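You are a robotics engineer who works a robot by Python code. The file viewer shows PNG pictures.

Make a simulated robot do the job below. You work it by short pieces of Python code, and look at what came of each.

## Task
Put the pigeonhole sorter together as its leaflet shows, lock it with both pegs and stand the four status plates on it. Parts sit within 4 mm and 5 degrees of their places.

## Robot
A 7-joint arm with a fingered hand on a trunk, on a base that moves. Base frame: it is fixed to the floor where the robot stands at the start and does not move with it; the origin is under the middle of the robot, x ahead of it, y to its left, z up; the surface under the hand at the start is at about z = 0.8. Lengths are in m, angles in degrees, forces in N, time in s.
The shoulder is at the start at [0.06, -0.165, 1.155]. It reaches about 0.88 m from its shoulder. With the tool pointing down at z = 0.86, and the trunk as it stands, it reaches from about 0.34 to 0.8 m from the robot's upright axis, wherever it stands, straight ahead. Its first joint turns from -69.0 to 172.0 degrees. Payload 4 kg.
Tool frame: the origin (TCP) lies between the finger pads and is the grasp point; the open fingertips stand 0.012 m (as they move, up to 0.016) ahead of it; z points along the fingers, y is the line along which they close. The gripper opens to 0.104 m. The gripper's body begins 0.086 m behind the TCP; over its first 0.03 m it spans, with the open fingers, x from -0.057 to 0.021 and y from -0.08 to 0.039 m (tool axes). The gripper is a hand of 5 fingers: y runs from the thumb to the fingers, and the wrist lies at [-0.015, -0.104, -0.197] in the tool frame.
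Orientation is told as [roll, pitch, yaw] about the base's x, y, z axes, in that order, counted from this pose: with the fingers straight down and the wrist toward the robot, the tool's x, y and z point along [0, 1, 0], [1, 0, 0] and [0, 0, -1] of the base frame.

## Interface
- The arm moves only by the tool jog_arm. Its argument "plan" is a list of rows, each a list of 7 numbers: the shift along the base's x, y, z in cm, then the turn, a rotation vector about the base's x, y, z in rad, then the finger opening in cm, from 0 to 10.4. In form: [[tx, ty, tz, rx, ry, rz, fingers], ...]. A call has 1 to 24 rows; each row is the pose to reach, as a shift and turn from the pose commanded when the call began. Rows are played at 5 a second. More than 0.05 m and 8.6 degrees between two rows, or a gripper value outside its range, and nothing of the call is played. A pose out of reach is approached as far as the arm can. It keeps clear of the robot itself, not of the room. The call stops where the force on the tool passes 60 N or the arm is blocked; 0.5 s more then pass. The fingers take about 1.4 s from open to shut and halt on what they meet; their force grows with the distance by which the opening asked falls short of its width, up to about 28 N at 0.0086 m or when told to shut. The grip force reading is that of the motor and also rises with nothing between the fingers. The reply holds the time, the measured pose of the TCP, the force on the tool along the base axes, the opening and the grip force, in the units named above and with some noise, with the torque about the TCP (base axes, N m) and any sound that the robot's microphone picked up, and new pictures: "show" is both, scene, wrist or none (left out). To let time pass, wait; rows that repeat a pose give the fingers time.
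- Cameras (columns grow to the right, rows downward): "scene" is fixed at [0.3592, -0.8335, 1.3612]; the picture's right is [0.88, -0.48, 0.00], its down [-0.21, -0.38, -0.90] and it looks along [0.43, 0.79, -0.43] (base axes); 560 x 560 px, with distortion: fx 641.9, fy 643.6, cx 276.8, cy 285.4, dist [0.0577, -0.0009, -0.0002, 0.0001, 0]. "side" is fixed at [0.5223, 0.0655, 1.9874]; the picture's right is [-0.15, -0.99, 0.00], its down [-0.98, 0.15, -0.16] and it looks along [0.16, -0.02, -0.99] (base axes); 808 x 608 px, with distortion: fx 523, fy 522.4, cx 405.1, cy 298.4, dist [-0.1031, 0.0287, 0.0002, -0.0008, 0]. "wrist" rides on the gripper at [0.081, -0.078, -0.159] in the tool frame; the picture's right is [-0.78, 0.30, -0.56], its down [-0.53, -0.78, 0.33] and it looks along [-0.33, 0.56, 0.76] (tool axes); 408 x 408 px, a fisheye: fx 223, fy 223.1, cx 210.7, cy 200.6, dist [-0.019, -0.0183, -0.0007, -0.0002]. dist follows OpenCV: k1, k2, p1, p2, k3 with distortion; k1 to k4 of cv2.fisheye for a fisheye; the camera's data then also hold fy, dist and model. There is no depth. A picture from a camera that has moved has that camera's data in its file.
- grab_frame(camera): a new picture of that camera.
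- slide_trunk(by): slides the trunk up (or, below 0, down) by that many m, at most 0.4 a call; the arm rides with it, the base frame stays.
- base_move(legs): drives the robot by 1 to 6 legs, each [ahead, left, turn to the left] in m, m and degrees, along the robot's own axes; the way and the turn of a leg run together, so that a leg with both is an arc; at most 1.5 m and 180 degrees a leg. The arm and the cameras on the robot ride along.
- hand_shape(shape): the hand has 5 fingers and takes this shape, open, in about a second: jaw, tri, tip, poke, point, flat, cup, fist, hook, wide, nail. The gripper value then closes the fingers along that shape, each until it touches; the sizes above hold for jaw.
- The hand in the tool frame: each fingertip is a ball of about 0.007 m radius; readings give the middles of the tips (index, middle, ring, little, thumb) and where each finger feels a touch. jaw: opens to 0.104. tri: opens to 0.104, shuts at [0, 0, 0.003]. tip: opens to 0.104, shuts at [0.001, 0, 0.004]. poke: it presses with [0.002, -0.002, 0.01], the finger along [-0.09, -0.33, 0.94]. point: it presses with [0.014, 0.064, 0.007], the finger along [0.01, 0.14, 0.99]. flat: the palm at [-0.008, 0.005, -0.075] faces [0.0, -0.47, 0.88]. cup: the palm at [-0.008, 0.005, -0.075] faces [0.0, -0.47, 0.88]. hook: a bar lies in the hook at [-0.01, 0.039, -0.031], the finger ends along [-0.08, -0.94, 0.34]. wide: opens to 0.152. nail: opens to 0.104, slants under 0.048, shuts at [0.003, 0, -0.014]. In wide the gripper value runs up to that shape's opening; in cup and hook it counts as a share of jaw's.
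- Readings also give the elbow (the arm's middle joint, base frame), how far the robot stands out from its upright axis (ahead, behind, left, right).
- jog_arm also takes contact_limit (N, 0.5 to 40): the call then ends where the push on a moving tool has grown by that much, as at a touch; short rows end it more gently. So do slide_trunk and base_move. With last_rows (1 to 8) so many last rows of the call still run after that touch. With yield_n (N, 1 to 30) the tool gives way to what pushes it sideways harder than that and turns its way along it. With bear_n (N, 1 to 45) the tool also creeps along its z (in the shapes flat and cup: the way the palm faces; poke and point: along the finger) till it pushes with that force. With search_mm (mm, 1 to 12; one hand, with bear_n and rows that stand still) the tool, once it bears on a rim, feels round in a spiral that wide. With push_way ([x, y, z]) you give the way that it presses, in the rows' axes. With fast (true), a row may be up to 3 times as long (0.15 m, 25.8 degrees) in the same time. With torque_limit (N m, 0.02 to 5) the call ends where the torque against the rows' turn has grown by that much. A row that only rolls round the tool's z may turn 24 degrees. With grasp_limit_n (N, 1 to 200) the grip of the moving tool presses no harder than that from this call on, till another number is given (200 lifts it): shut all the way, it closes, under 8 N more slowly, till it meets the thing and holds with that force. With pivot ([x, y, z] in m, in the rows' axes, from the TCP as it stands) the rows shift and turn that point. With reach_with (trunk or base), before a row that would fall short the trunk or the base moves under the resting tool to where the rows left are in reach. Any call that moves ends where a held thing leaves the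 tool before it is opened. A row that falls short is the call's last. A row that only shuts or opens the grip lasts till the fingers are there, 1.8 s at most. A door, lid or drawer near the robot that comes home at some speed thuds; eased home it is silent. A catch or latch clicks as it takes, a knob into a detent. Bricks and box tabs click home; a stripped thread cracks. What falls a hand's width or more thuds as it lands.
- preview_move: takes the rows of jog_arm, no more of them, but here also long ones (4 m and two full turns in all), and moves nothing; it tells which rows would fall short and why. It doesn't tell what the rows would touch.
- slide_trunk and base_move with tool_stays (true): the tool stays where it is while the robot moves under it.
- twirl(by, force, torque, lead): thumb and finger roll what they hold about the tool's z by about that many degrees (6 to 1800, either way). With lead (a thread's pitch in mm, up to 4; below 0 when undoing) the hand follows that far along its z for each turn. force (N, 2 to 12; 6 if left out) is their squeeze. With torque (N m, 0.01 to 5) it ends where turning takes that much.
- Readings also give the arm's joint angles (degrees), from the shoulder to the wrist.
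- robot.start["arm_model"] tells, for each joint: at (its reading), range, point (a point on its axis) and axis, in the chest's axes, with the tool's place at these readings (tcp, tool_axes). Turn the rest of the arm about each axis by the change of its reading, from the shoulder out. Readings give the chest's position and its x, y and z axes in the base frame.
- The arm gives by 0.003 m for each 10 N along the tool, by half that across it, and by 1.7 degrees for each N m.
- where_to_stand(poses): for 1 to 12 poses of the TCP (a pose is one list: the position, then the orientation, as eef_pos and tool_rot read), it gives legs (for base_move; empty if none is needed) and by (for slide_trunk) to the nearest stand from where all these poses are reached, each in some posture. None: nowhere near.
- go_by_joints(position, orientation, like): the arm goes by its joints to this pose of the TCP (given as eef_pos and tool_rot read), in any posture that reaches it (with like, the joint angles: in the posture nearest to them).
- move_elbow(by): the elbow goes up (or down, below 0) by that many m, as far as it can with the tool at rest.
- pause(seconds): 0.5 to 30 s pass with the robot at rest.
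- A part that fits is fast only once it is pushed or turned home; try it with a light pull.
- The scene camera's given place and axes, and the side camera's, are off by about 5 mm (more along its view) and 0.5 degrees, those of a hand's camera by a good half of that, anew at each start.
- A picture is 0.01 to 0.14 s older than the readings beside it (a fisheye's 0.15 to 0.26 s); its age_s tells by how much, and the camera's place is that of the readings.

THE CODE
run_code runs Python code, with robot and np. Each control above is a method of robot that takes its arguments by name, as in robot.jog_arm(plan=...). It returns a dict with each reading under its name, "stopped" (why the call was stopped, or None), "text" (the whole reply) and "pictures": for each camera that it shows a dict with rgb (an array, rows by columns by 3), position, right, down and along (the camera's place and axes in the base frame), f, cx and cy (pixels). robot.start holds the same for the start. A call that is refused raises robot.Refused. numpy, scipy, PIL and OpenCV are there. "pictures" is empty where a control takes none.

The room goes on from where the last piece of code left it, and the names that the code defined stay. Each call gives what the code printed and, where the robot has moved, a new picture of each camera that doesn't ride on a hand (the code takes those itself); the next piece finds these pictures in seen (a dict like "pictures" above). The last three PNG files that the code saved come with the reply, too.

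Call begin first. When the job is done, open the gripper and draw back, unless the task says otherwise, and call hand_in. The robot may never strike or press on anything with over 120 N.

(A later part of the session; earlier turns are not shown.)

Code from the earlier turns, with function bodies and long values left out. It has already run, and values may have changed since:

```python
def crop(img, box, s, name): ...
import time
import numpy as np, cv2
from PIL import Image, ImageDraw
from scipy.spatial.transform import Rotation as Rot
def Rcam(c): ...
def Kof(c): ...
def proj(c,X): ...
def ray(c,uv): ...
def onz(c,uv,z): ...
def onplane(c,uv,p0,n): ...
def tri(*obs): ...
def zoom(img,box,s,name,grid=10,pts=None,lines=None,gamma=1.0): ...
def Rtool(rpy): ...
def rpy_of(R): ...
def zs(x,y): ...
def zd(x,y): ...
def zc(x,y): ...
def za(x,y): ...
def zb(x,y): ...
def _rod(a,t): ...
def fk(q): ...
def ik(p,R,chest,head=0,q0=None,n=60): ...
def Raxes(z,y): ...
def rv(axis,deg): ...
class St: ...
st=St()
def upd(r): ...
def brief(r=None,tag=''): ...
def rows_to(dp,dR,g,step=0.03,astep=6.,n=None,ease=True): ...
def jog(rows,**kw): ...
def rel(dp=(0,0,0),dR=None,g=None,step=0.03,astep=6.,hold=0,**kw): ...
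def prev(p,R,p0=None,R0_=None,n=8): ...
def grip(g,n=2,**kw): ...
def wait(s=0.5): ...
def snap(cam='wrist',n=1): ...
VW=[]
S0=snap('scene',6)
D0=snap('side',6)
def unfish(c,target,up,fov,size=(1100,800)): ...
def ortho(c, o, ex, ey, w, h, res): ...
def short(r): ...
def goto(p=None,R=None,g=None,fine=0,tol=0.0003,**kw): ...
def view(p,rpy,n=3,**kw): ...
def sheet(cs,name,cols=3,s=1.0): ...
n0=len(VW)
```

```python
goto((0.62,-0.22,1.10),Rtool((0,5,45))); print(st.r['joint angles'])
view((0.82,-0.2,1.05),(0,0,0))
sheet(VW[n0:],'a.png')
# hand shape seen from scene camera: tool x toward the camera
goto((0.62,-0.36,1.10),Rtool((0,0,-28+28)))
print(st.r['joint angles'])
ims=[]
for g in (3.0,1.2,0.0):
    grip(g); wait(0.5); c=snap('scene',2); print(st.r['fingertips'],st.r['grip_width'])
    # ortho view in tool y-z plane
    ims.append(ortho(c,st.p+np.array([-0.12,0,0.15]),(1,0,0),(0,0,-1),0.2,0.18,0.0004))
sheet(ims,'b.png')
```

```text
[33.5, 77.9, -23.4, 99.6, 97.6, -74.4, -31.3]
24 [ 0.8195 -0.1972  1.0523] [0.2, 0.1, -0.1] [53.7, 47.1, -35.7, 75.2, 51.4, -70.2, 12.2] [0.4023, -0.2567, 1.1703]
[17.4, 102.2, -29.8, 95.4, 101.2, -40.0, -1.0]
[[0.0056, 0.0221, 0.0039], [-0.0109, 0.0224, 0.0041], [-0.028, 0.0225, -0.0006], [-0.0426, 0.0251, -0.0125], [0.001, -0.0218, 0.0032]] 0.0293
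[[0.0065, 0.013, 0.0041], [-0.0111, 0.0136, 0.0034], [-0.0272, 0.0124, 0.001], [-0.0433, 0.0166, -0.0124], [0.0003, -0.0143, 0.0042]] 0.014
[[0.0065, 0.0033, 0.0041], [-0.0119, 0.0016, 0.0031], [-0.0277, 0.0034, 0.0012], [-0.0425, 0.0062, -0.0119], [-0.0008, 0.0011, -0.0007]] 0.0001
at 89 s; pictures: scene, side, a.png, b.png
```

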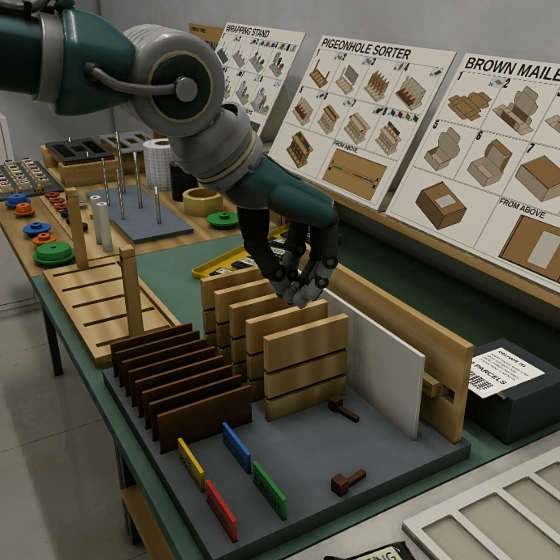

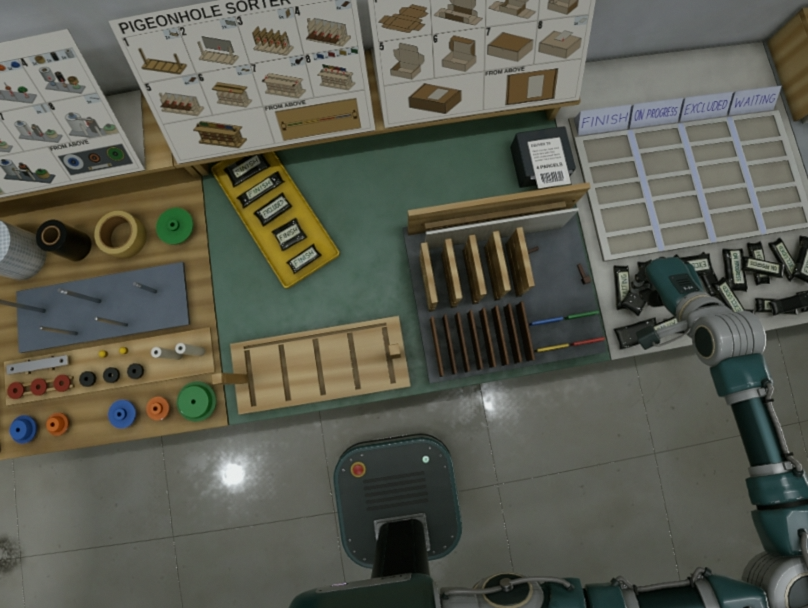

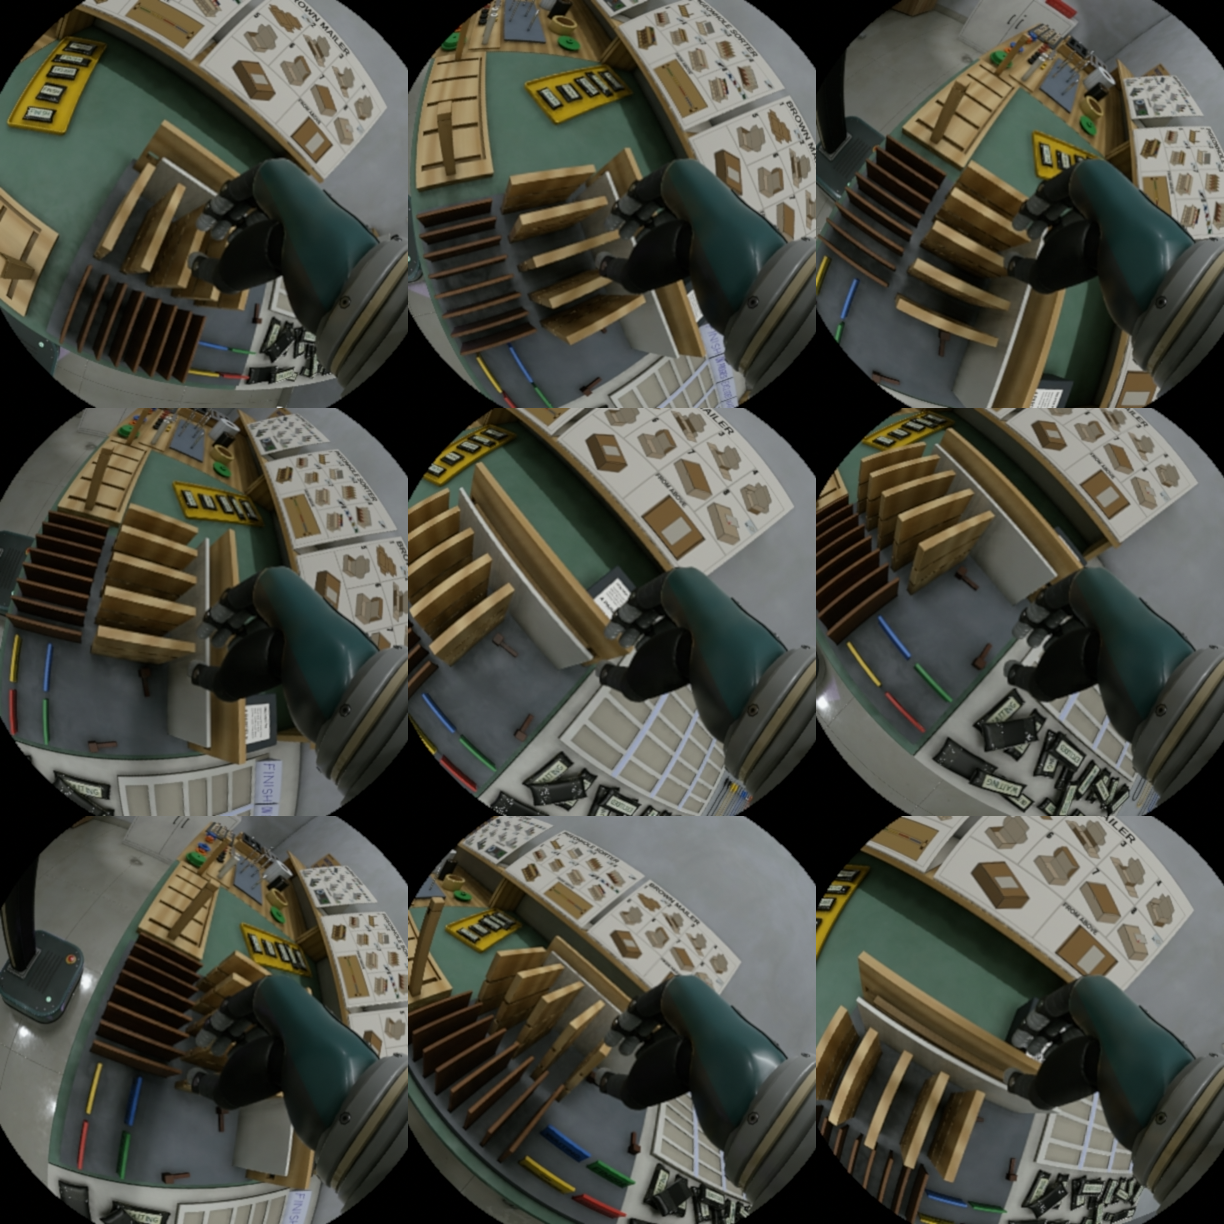

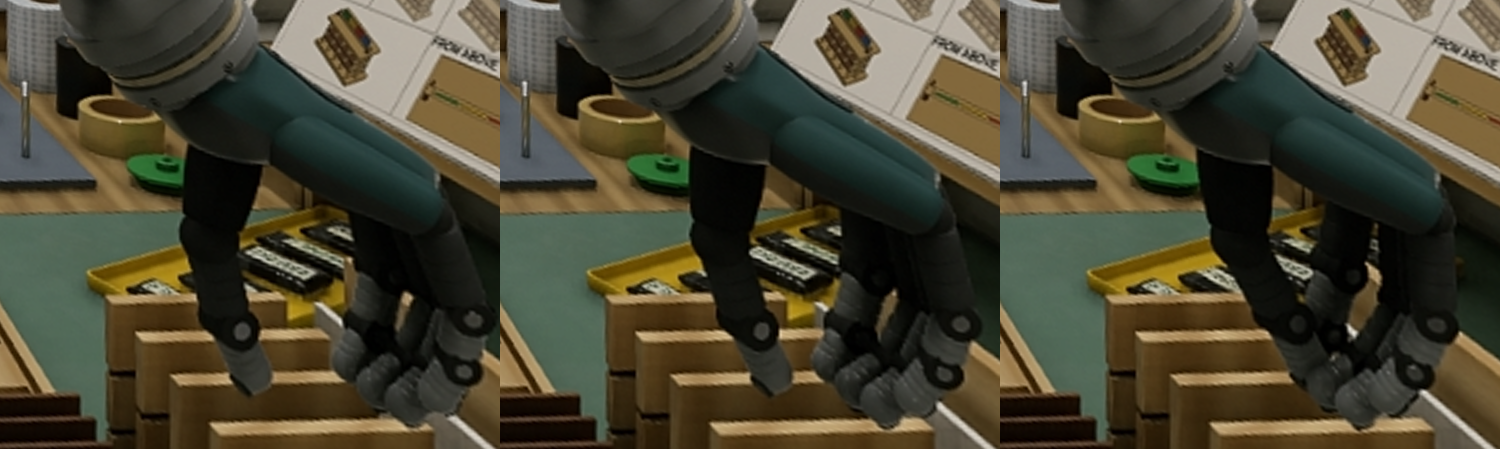

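```python
tp=np.array((0.63,-0.34,1.12)); d=tp-S0['position']; d/=np.linalg.norm(d)
yv=np.cross(d,[0,0,1]); yv/=np.linalg.norm(yv); zv=np.cross(d,yv)
Rh=np.array([d,yv,zv]).T; print(rpy_of(Rh))
print(prev(tp,Rh))
goto(tp,Rh,g=3.0)
def handview(name=None,res=0.0003):
    c=snap('scene',2)
    o=st.p+st.R@np.array([0,-0.07,-0.10])
    im=ortho(c,o,st.R[:,1],st.R[:,2],0.14,0.125,res)
    im=Image.fromarray((255*(im/255.)**0.6).astype(np.uint8)); d=ImageDraw.Draw(im)
    for y in np.arange(-0.06,0.061,0.01):
        for z in np.arange(-0.09,0.021,0.01):
            u=(y+0.07)/res; v=(z+0.1)/res; d.ellipse([u-1,v-1,u+1,v+1],fill=(255,0,0) if abs(y)<1e-6 or abs(z)<1e-6 else (0,255,255))
    return im
ims=[]
for g in (3.0,1.6,0.6):
    grip(g); wait(0.5); print(st.r['fingertips'],st.r['grip_width']); ims.append(handview())
upd(robot.hand_shape(shape='tri')); st.g=10.4
for g in (3.0,1.6,0.6):
    grip(g); wait(0.5); print(st.r['fingertips'],st.r['grip_width']); ims.append(handview())
sheet(ims,'b.png')
```

```text
[-23.1943   0.     -28.7551]
every row is in reach
fingertips at the last pose, as now bent (base frame): [[0.637, -0.336, 1.114], [0.626, -0.349, 1.122], [0.621, -0.362, 1.131], [0.62, -0.371, 1.148], [0.632, -0.339, 1.121]]
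[[0.0059, 0.0223, 0.0038], [-0.0105, 0.022, 0.0035], [-0.028, 0.0235, 0.0011], [-0.0421, 0.0244, -0.0117], [-0.0002, -0.0224, 0.0032]] 0.0285
[[0.0067, 0.0146, 0.0039], [-0.0107, 0.0145, 0.0041], [-0.0275, 0.0148, 0.0013], [-0.0424, 0.0185, -0.0116], [0.0002, -0.0158, 0.0029]] 0.0157
[[0.006, 0.0099, 0.0043], [-0.0109, 0.0103, 0.0039], [-0.0283, 0.0111, 0.0009], [-0.042, 0.0131, -0.0127], [0.0, -0.0107, 0.003]] 0.006
[[0.0091, 0.0213, 0.0046], [-0.0091, 0.0224, 0.0043], [-0.025, -0.0072, -0.0551], [-0.0372, -0.0081, -0.0626], [-0.0002, -0.023, 0.0036]] 0.0299
[[0.0082, 0.0153, 0.0036], [-0.0093, 0.0149, 0.0043], [-0.025, -0.0072, -0.0551], [-0.0366, -0.0081, -0.0623], [0.0003, -0.0153, 0.0031]] 0.0173
[[0.0081, 0.0104, 0.0044], [-0.0084, 0.0105, 0.004], [-0.025, -0.0072, -0.0551], [-0.0366, -0.0081, -0.0623], [-0.0004, -0.0109, 0.0035]] 0.0056
at 101 s; pictures: scene, side, b.png
```

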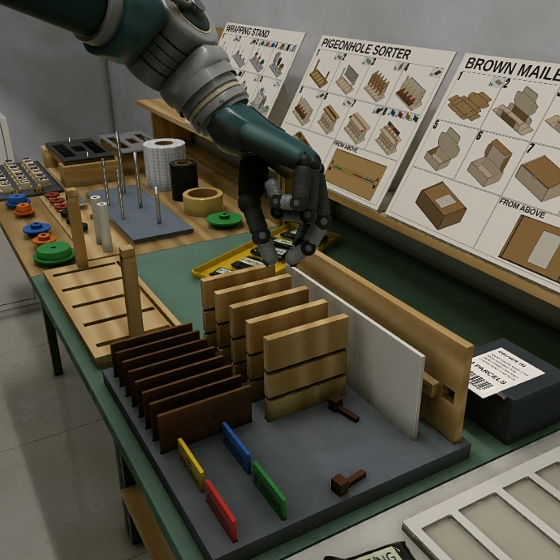

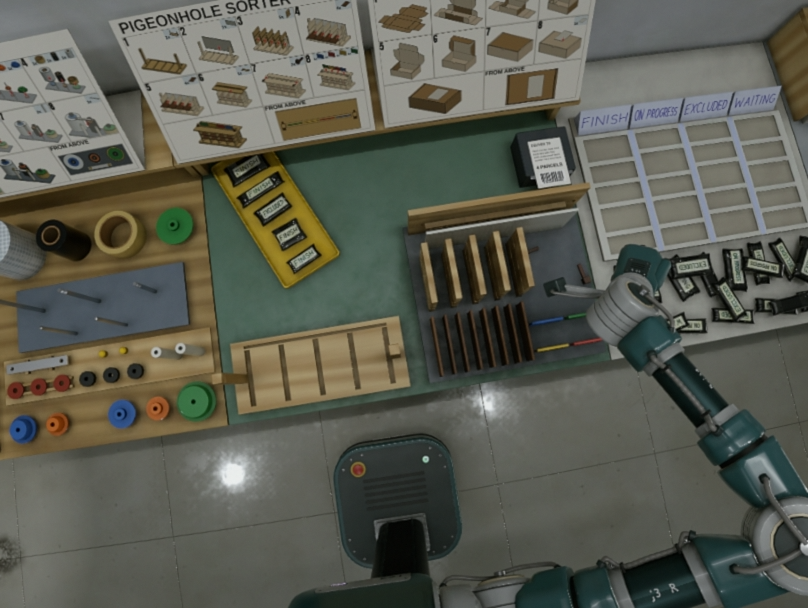

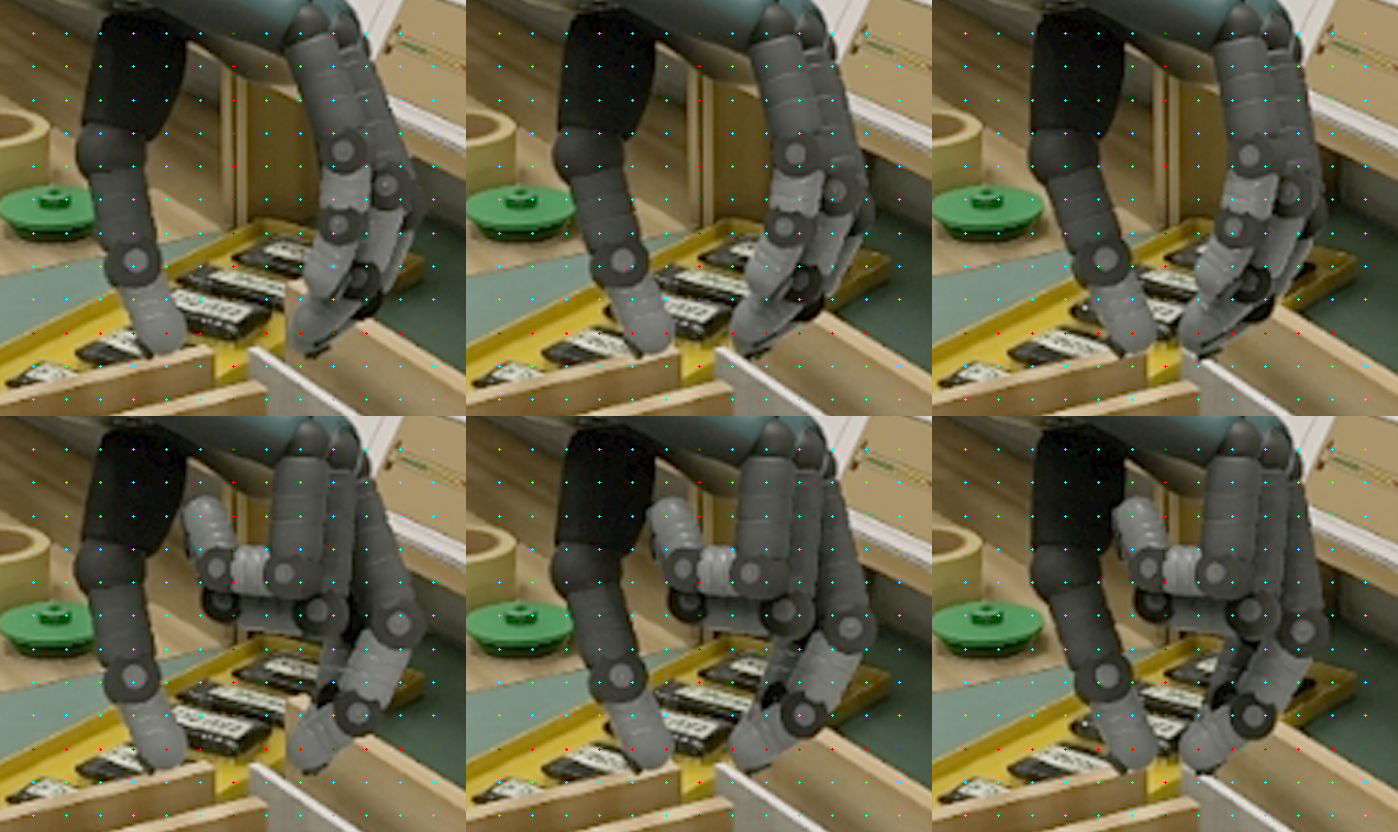

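```python
lib3=r'''
from scipy.ndimage import map_coordinates, gaussian_filter
import copy, pickle
def ccorr(c,d):
    c2=dict(c); Rc=Rot.from_matrix(Rcam(c)).as_matrix()
    c2['position']=c['position']+Rc.T@np.array(d[:3]); Rn=Rot.from_rotvec(d[3:6]).as_matrix()@Rc
    c2['right'],c2['down'],c2['along']=Rn
    return c2
def box_edges(c,R,h,tag,which='all'):
    out=[]; c=np.array(c,float); h=np.array(h,float)
    for a in range(3):
        b,d=(a+1)%3,(a+2)%3
        for sb in (-1,1):
            for sd in (-1,1):
                m=np.zeros(3); m[b]=sb*h[b]; m[d]=sd*h[d]; e=np.zeros(3); e[a]=h[a]
                if which!='all':
                    if a!=2 and m[2]<0 and 'b' not in which: continue
                    if a!=2 and m[2]>0 and 't' not in which: continue
                    if a==2 and 'v' not in which: continue
                out.append((c+R@(m-e),c+R@(m+e),sb*R[:,b],sd*R[:,d],tag))
    return out
def rect_edges(c,ex,ey,n,tag):
    c=np.array(c,float); P=[c-ex-ey,c+ex-ey,c+ex+ey,c-ex+ey]
    return [(P[i],P[(i+1)%4],n,n,tag) for i in range(4)]
def blocked(X,C,boxes,eps=0.0008):
    bl=np.zeros(len(X),bool)
    for c,R,h in boxes:
        o=(X-c)@R; d=(C-X)@R; h=np.maximum(np.array(h)-eps,1e-4)
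        with np.errstate(divide='ignore',invalid='ignore'):
            t1=(-h-o)/d; t2=(h-o)/d
        tn=np.nanmax(np.minimum(t1,t2),1); tf=np.nanmin(np.maximum(t1,t2),1)
        bl|=(tf>tn)&(tf>0)&(tn<1)
    return bl
HM=np.zeros((408,408),np.uint8)
cv2.fillPoly(HM,[np.array([(183,250),(190,220),(205,195),(222,176),(250,160),(268,153),(295,157),(335,190),(385,232),(408,228),(408,408),(335,408),(312,340),(283,290),(235,299),(210,295),(186,280)],np.int32)],1)
HMo=HM.copy(); cv2.fillPoly(HMo,[np.array([(165,295),(215,262),(240,300),(175,325)],np.int32)],1); cv2.fillPoly(HMo,[np.array([(205,175),(260,152),(260,220),(205,205)],np.int32)],1)
def valid(c,uv):
    H,W=c['rgb'].shape[:2]
    ok=(uv[:,0]>4)&(uv[:,0]<W-5)&(uv[:,1]>4)&(uv[:,1]<H-5)
    ui=np.clip(np.nan_to_num(uv[:,0]).astype(int),0,W-1); vi=np.clip(np.nan_to_num(uv[:,1]).astype(int),0,H-1)
    if c['model']=='fisheye':
        ok&=np.hypot(uv[:,0]-c['cx'],uv[:,1]-c['cy'])<208
        ok&=c.get('mask',HM)[vi,ui]==0
    elif 'mask' in c: ok&=c['mask'][vi,ui]==0
    return ok
def samples(c,segs,boxes,sp=3.0,margin=2.0):
    I=[];T=[];Xs=[];Ds=[]
    C=c['position']
    for i,(A,B,n1,n2,tag) in enumerate(segs):
        t=np.linspace(0,1,9); X=A+np.outer(t,B-A)
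        if (((X-C)@c['along'])<(0.01 if c['model']=='fisheye' else 0.1)).all(): continue
        L=np.linalg.norm(np.diff(proj(c,X),axis=0),axis=1).sum()
        if not L>2*margin+0.5: continue
        L=min(L,900); n=max(1,int((L-2*margin)/sp)); t=(margin+(np.arange(n)+.5)*(L-2*margin)/n)/L
        X=A+np.outer(t,B-A); V=C-X; V/=np.linalg.norm(V,axis=1)[:,None]
        k=np.maximum(V@n1,V@n2)>0.05
        I.append(np.full(k.sum(),i)); T.append(t[k]); Xs.append(X[k]); Ds.append(np.tile((B-A)/np.linalg.norm(B-A),(k.sum(),1)))
    if not I: return np.zeros(0,int),np.zeros(0),np.zeros((0,2)),np.zeros((0,2))
    I=np.concatenate(I);T=np.concatenate(T);X=np.concatenate(Xs);D=np.concatenate(Ds)
    uv=proj(c,X); k=valid(c,uv)&~blocked(X,C,boxes)&((X-C)@c['along']>0.01)
    I,T,X,D,uv=I[k],T[k],X[k],D[k],uv[k]
    if len(I)==0: return I,T,uv,uv
    tg=proj(c,X+D*1e-4)-uv; tg/=np.linalg.norm(tg,axis=1)[:,None]
    return I,T,uv,np.c_[-tg[:,1],tg[:,0]]
def find_edges(c,uv,nr,rng=3.0,thr=4.0):
    img=c['rgb'].astype(np.float32); tg=np.c_[nr[:,1],-nr[:,0]]
    s=np.arange(-rng-1.5,rng+1.51,0.25); prof=0
    for a in (-1.2,0,1.2):
        Pp=uv[:,None,:]+s[None,:,None]*nr[:,None,:]+a*tg[:,None,:]
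        prof=prof+cv2.remap(img,Pp[...,0].astype(np.float32),Pp[...,1].astype(np.float32),cv2.INTER_CUBIC)/3
    g=np.linalg.norm(prof[:,4:]-prof[:,:-4],axis=2)/np.sqrt(3); s=s[2:-2]
    g=gaussian_filter(g,(0,1.0),mode='nearest')
    lm=np.zeros_like(g,bool); lm[:,1:-1]=(g[:,1:-1]>=g[:,:-2])&(g[:,1:-1]>g[:,2:]); lm&=(np.abs(s)<=rng)[None]
    sc=np.where(lm,g*np.exp(-0.5*(s/(0.7*rng))**2)[None],0); j=np.clip(sc.argmax(1),1,len(s)-2); ii=np.arange(len(j))
    a,b,d=g[ii,j-1],g[ii,j],g[ii,j+1]; off=s[j]+0.25*np.clip(0.5*(a-d)/np.minimum(a-2*b+d,-1e-6),-1,1)
    ok=(sc[ii,j]>0)&(b>thr)
    return off,b,ok
def fit(model,par,free,views,camf,rngs=(4,3,2,1.5),prior=None,tags=None,sp=3.0,verbose=True,thr=4.0,skip=None):
    # model(par)->segs,boxes ; camf(par,view)->camera
    par=dict(par); prior=prior or {}; p0=dict(par)
    for rng in rngs:
        segs,boxes=model(par); obs=[]
        for v in views:
            c=camf(par,v); I,T,uv,nr=samples(c,segs,boxes,sp)
            if tags is not None and len(I):
                k=np.array([any(segs[i][4].startswith(t) for t in tags) for i in I],bool); I,T,uv,nr=I[k],T[k],uv[k],nr[k]
            if len(I)==0: obs.append(None); continue
            off,g,ok=find_edges(c,uv,nr,rng,thr)
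            if ok.sum()==0: obs.append(None); continue
            obs.append((I[ok],T[ok],(uv+off[:,None]*nr)[ok],nr[ok],np.clip(g[ok]/15,0.3,1)*v.get('wt',1.0)))
        def res(x,split=False):
            q=dict(par); q.update(zip(free,x)); sg,_=model(q); A=np.array([s[0] for s in sg]); B=np.array([s[1] for s in sg]); out=[]
            for v,o in zip(views,obs):
                if o is None: out.append(np.zeros(0)); continue
                I,T,uv,nr,w=o; X=A[I]+T[:,None]*(B[I]-A[I]); e=((proj(camf(q,v),X)-uv)*nr).sum(1)
                out.append(e if split else e*w)
            if split: return out
            return np.concatenate(out)
        x=np.array([par[k] for k in free],float)
        pk=[i for i,k in enumerate(free) if k in prior]
        for it in range(4):
            r0=res(x)
            if it in (0,): J=np.array([(res(x+1e-5*np.eye(len(x))[i])-r0)/1e-5 for i in range(len(x))]).T
            W=1/(1+(r0/(0.2*rng))**2)
            H=J.T@(J*W[:,None]); b=J.T@(r0*W)
            for i in range(len(x)):
                pr=prior.get(free[i],0.05); m,sg_=(pr if isinstance(pr,tuple) else (p0[free[i]],pr))
                H[i,i]+=1/sg_**2; b[i]+=(x[i]-m)/sg_**2
            x=x-np.linalg.solve(H,b)
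        par.update(zip(free,x))
    out=res(x,True); sd=dict(zip(free,np.sqrt(np.diag(np.linalg.inv(H)))))
    if verbose: print('med|res| per view',[(len(o),round(float(np.median(np.abs(o))),2)) if len(o) else None for o in out])
    return par,sd,obs
def overlay(c,segs,boxes,box=None,s=3,name=None,gamma=1.0,sp=2.0):
    I,T,uv,nr=samples(c,segs,boxes,sp,0.3)
    H,W=c['rgb'].shape[:2]
    if box is None: box=(max(0,int(uv[:,0].min())-12),max(0,int(uv[:,1].min())-12),min(W,int(uv[:,0].max())+12),min(H,int(uv[:,1].max())+12)) if len(uv) else (0,0,W,H)
    if s>20: s=s/max(box[2]-box[0],box[3]-box[1])
    im=zoom(c,box,s,None,grid=0,gamma=gamma); d=ImageDraw.Draw(im)
    for p in uv:
        x,y=(p[0]-box[0]+.5)*s,(p[1]-box[1]+.5)*s; d.rectangle([x-.5,y-.5,x+.5,y+.5],fill=(0,255,255))
    if name: im.save(name)
    return im
def cam_of(par,v):
    k=v['cam']; return ccorr(v,[par[f'{k}{i}'] for i in range(6)])
def base_model(p):
    R=rv((0,0,1),np.degrees(p['byaw'])); o=np.array([p['bx'],p['by'],p['bz']]); ex,ey,ez=R.T
    h=np.array([p['bLx']/2,p['bLy']/2,p['bT']/2]); c=o-ez*p['bT']/2
    segs=box_edges(c,R,h,'base','t'); boxes=[(c,R,h)]
    segs+=rect_edges(o+ex*p['gbu'],ex*p['gbw']/2,ey*p['gbl']/2,ez,'basegb')
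    for i in range(5): segs+=rect_edges(o+ex*p['gdu']+ey*(i-2)*p['gdp'],ex*p['gdl']/2,ey*p['gdw']/2,ez,'basegd')
    for s in (-1,1):
        c=o+ex*p['pu']+ey*s*p['pv']+ez*p['ph']/2; h=np.array([p['psx']/2,p['psy']/2,p['ph']/2])
        segs+=box_edges(c,R,h,'post','tv'); boxes.append((c,R,h))
    return segs,boxes
'''
open('lib3.py','w').write(lib3); exec(lib3)
PAR={f'{k}{i}':0. for k in ('wrist','scene','side') for i in range(6)}
PAR.update(bx=0.589,by=0.250,bz=0.818,byaw=0.017,bLx=0.16,bLy=0.386,bT=0.018,gbu=0.066,gbw=0.006,gbl=0.326,gdu=-0.003,gdp=0.0783,gdl=0.126,gdw=0.013,pu=0.0,pv=0.175,ph=0.17,psx=0.02,psy=0.02)
sg,bx=base_model(PAR)
sheet([overlay(cam_of(PAR,v),sg,bx,s=600) for v in (VW[7],VW[9],VW[11],VW[6],S0,D0)],'a.png')
```

```text
at 101 s; pictures: a.png
```

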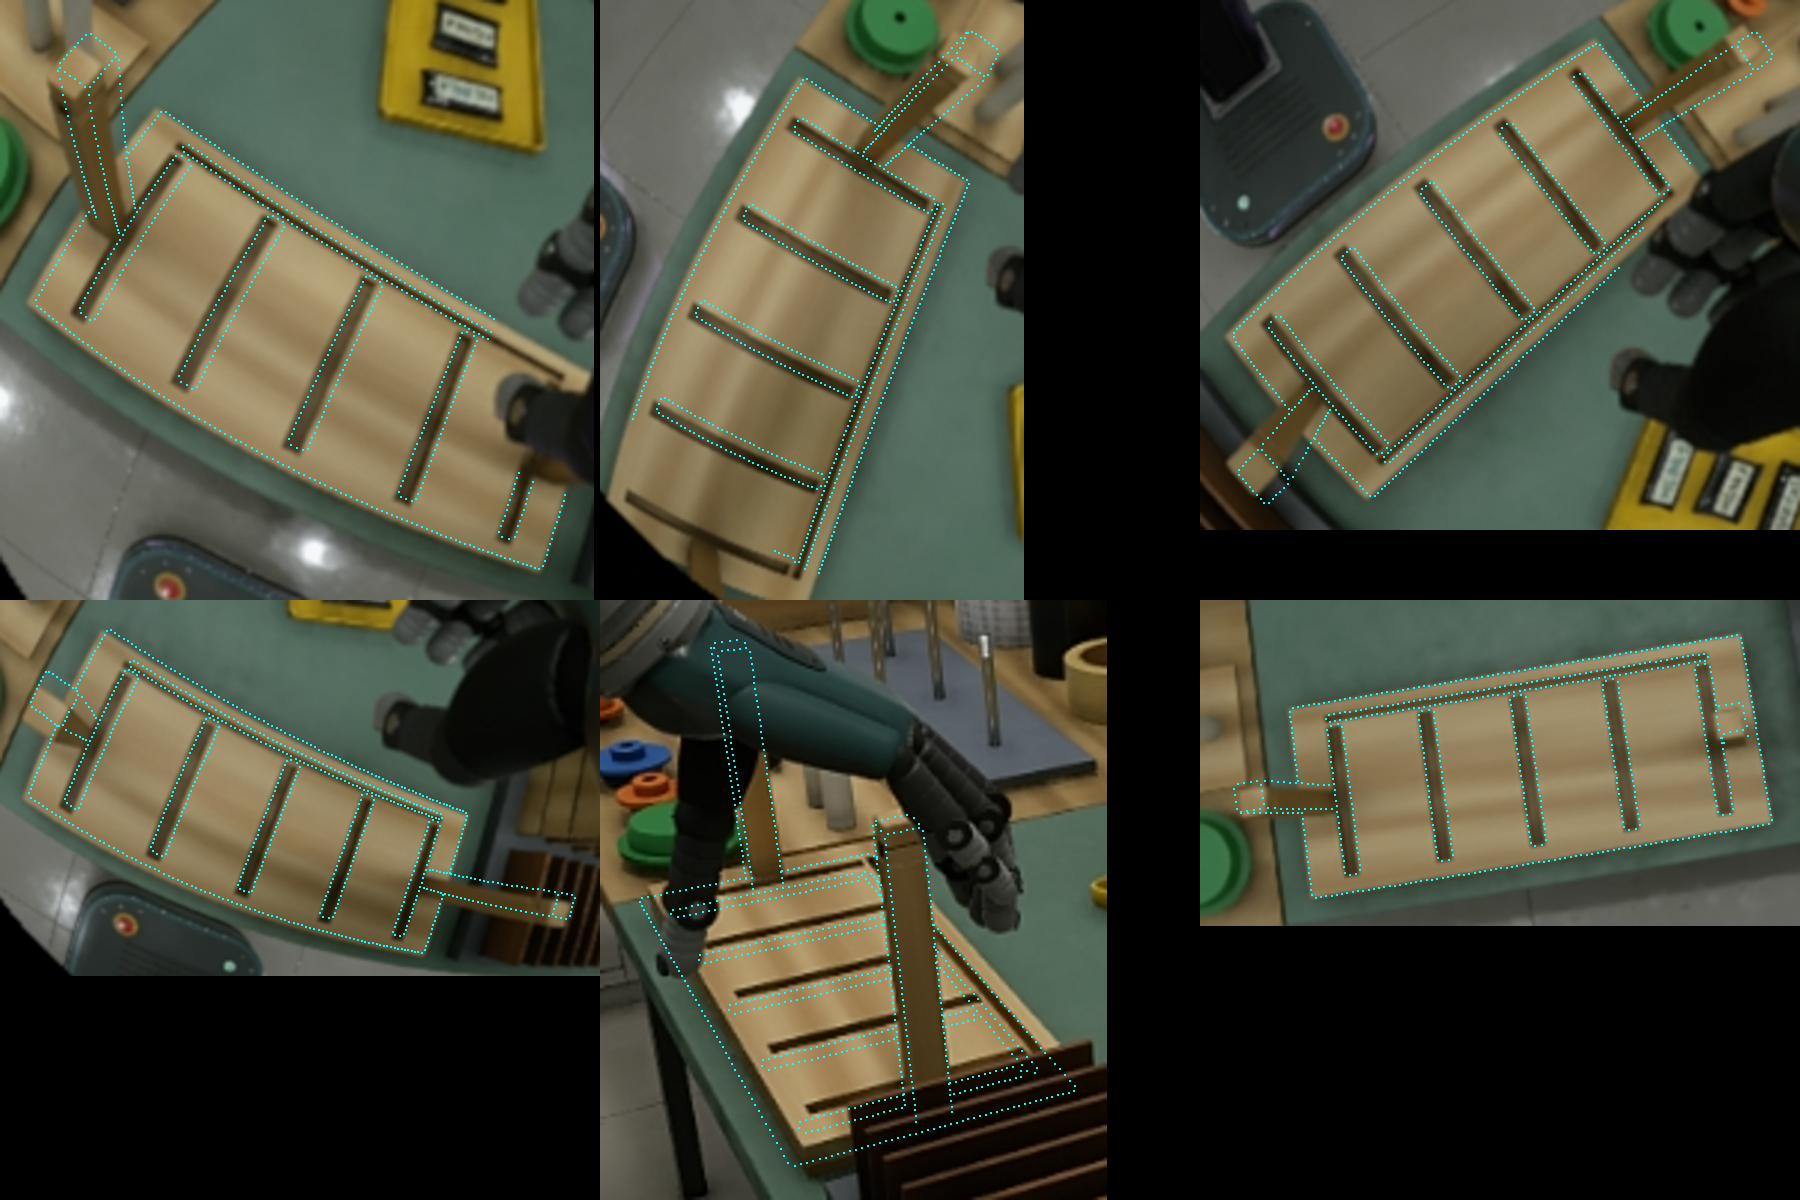

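```python
bv=[VW[i] for i in (2,5,6,7,8,9,10,11,12,13,14,15,16,17)]
wc=[f'wrist{i}' for i in range(6)]
pri={f'wrist{i}':0.004 if i<3 else 0.007 for i in range(6)}
t0=time.time()
P1,sd,obs=fit(base_model,PAR,wc+['bx','by','bz','byaw'],bv,cam_of,rngs=(5,4,3),prior=pri,tags=['base'])
P1,sd,obs=fit(base_model,P1,['pu','pv','ph'],bv,cam_of,rngs=(7,5,3),tags=['post'])
fr=wc+['bx','by','bz','byaw','bLx','bLy','gbu','gbw','gbl','gdu','gdp','gdl','gdw','pu','pv','ph','psx','psy']
pri={f'wrist{i}':(0.,0.004 if i<3 else 0.007) for i in range(6)}
P1,sd,obs=fit(base_model,P1,fr,bv,cam_of,rngs=(3,2,1.5,1.5),prior=pri)
print(time.time()-t0)
def show(P,sd): print(' '.join(f'{k}={P[k]*1000:.2f}({sd[k]*1000:.2f})' for k in sd))
show(P1,sd)
sg,bx=base_model(P1)
sheet([overlay(cam_of(P1,v),sg,bx,s=600) for v in (VW[7],VW[9],VW[11],VW[6],VW[13],VW[14])],'a.png')
```

```text
med|res| per view [(271, 0.2), (435, 0.26), (456, 0.23), (424, 0.25), (480, 0.3), (413, 0.48), (467, 0.2), (460, 0.38), (443, 0.24), (382, 0.39), (267, 0.2), (319, 0.47), (82, 0.16), (238, 0.2)]
med|res| per view [(10, 0.66), (41, 0.27), (63, 0.32), (53, 0.34), (122, 0.53), (57, 0.44), (94, 0.43), (71, 0.43), (134, 0.29), (74, 0.25), (47, 0.21), (81, 0.49), (17, 0.42), (46, 0.46)]
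med|res| per view [(277, 0.12), (473, 0.17), (514, 0.11), (472, 0.21), (597, 0.21), (462, 0.42), (559, 0.2), (522, 0.29), (570, 0.1), (454, 0.24), (310, 0.16), (398, 0.39), (99, 0.49), (283, 0.38)]
16.574610710144043
wrist0=2.60(0.31) wrist1=0.03(0.31) wrist2=3.36(0.24) wrist3=-2.91(0.69) wrist4=-0.03(0.74) wrist5=3.25(0.49) bx=588.40(0.09) by=249.84(0.07) bz=824.63(0.24) byaw=23.75(0.47) bLx=158.52(0.16) bLy=384.21(0.33) gbu=65.63(0.10) gbw=5.54(0.14) gbl=325.97(50.00) gdu=-4.21(0.24) gdp=77.93(0.06) gdl=124.90(0.47) gdw=11.94(0.11) pu=-4.09(0.15) pv=172.35(0.20) ph=163.92(0.42) psx=19.55(0.20) psy=19.42(0.27)
at 101 s; pictures: a.png
```

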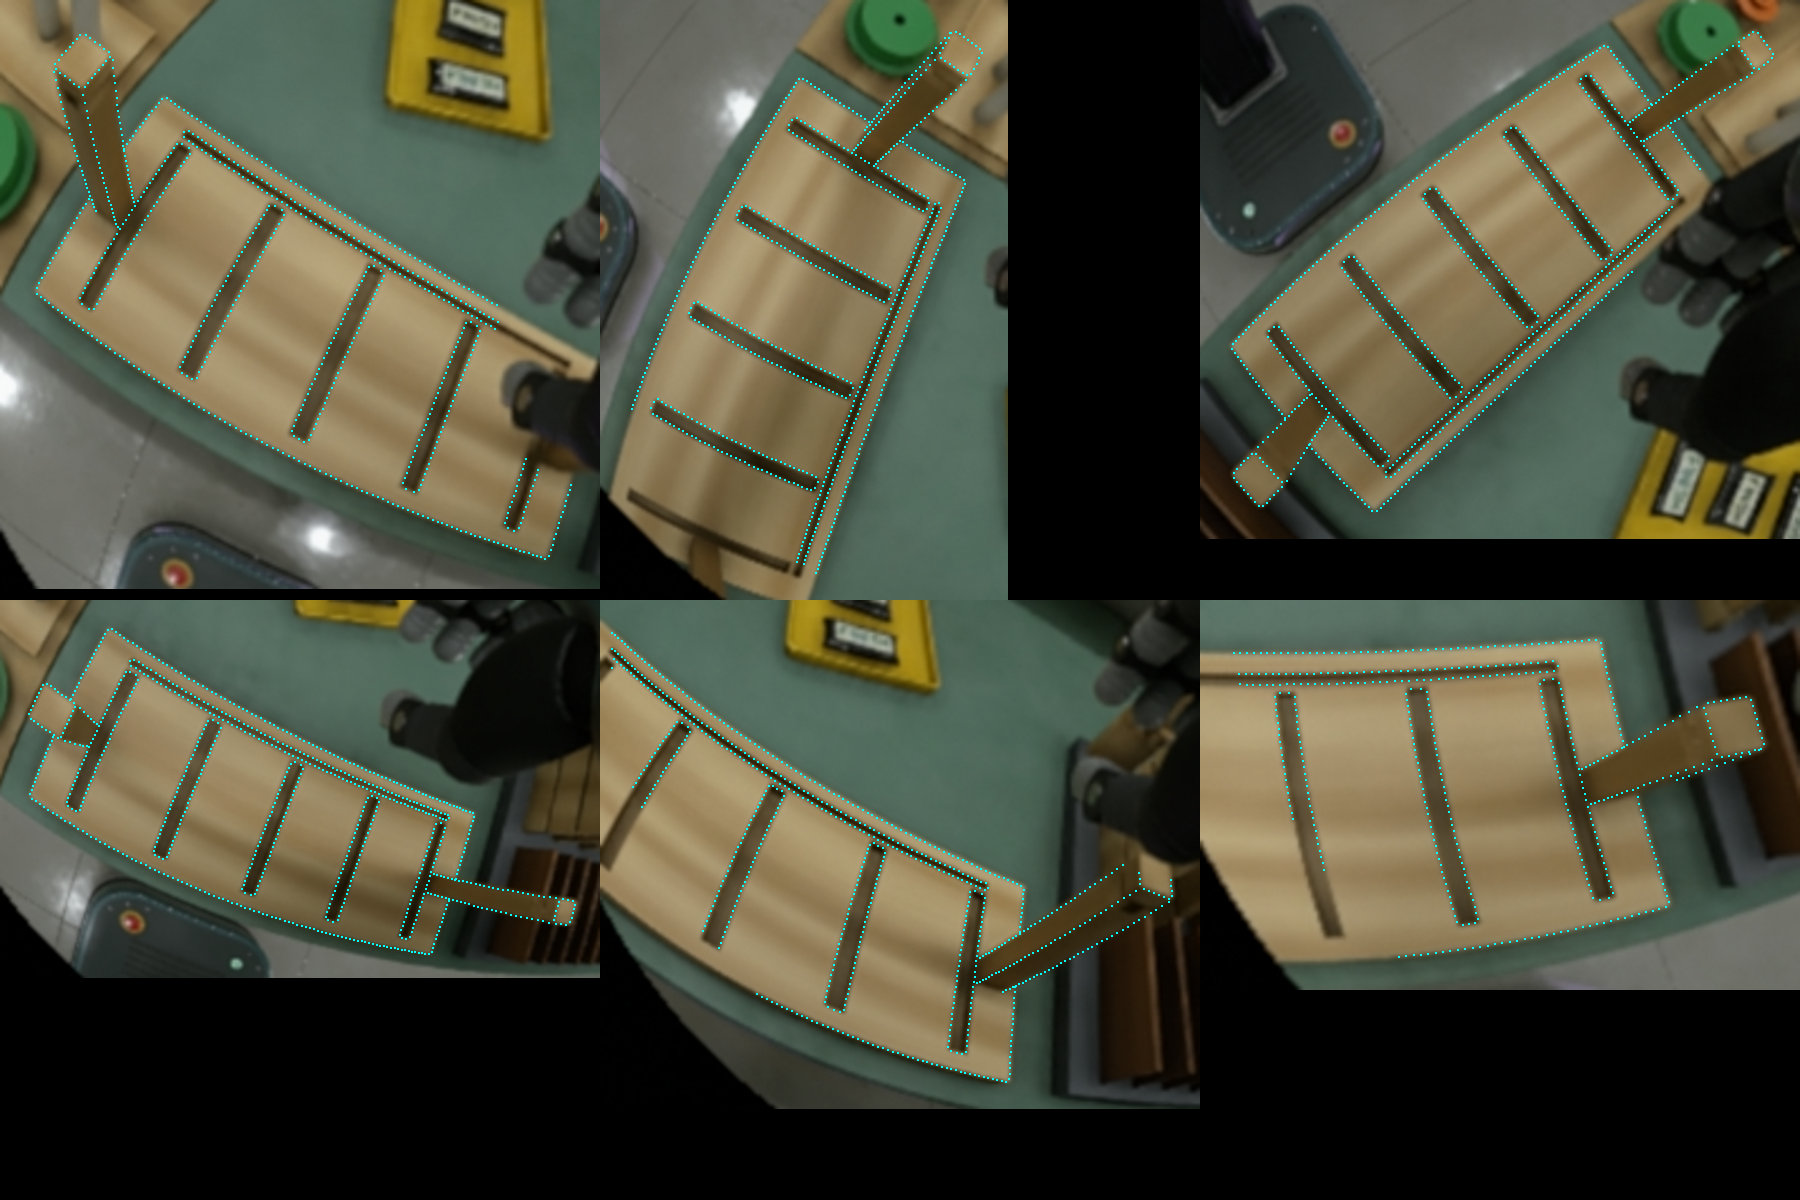

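```python
ps=[robot.grab_frame(camera='wrist')['pictures']['wrist'] for i in range(5)]
for p in ps: print(p['position'],p['along'],p['right'])
print(st.p+st.R@np.array([0.081,-0.078,-0.159]), st.R.T@(ps[0]['position']-st.p))
lib4=r'''
def part_box(p,k,dims):
    # reference point: middle of the top face; tilts kx, ky
    R=Rot.from_rotvec([p.get(k+'rx',0),p.get(k+'ry',0),0]).as_matrix()@rv((0,0,1),np.degrees(p[k+'yaw']))
    h=np.array(dims)/2; c=np.array([p[k+'x'],p[k+'y'],p[k+'z']])-R[:,2]*h[2]
    return c,R,h
def dims_of(p,k):
    if k.startswith('dv'): return (p['dL'],p['dT'],p['dH'])
    if k.startswith('sh'): return (p['sL'],p['sT'],p['sW'])
    if k.startswith('pl'): return (p['pT'],p['pL'],p['pH'])
    if k=='bk': return (p['kT'],p['kL'],p['kH'])
    if k=='tp': return (p['tT'],p['tL'],p['tW'])
    if k=='rk': return (p['rLx'],p['rLy'],0.025)
PARTS=['rk','bk','tp']+[f'dv{i}' for i in range(5)]+[f'sh{i}' for i in range(8)]+[f'pl{c}' for c in 'gyrb']
def parts_model(p,parts=None):
    segs=[];boxes=[]
    for k in (parts or PARTS):
        c,R,h=part_box(p,k,dims_of(p,k)); boxes.append((c,R,h)); segs+=box_edges(c,R,h,k,'t' if k=='rk' else 'tv')
    return segs,boxes
def all_model(p):
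    s1,b1=base_model(p); s2,b2=parts_model(p); return s1+s2,b1+b2
'''
open('lib4.py','w').write(lib4); exec(lib4)
P2=dict(P1); P2.update(dL=0.124,dT=0.011,dH=0.14,sL=0.124,sT=0.005,sW=0.072,pT=0.005,pL=0.07,pH=0.04,kT=0.005,kL=0.322,kH=0.14,tT=0.012,tL=0.384,tW=0.158,rLx=0.37,rLy=0.405)
def setp(P,k,x,y,z,yaw=0.017): P.update({k+'x':x,k+'y':y,k+'z':z,k+'yaw':yaw,k+'rx':0.,k+'ry':0.})
setp(P2,'rk',0.705,-0.187,0.826); setp(P2,'bk',0.819,-0.182,0.957); setp(P2,'tp',0.863,-0.181,0.974)
for i in range(5): setp(P2,f'dv{i}',0.735+0.0008*i,-0.015-0.05*i,0.957)
for i in range(8): setp(P2,f'sh{i}',0.591+0.0005*i,-0.012-0.028*i,0.887)
setp(P2,'plg',0.611,-0.345,0.862); setp(P2,'plb',0.610,-0.262,0.862); setp(P2,'plr',0.552,-0.346,0.862); setp(P2,'ply',0.551,-0.263,0.862)
sg,bx=all_model(P2)
sheet([overlay(cam_of(P2,v),sg,bx,s=2.2,box=(0,60,300,408)) for v in (VW[17],VW[18],VW[19],VW[21],VW[22],VW[24])],'a.png')
```

```text
[ 0.6274 -0.1808  1.2363] [ 0.1974 -0.8026 -0.563 ] [ 0.0264 -0.5697  0.8215]
[ 0.6274 -0.1808  1.2363] [ 0.1974 -0.8026 -0.563 ] [ 0.0264 -0.5697  0.8215]
[ 0.6274 -0.1808  1.2363] [ 0.1974 -0.8026 -0.563 ] [ 0.0264 -0.5697  0.8215]
[ 0.6274 -0.1808  1.2363] [ 0.1974 -0.8026 -0.563 ] [ 0.0264 -0.5697  0.8215]
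[ 0.6274 -0.1808  1.2363] [ 0.1974 -0.8026 -0.563 ] [ 0.0264 -0.5697  0.8215]
[ 0.6296 -0.1804  1.2343] [ 0.0788 -0.0797 -0.1603]
at 101 s; pictures: a.png
```

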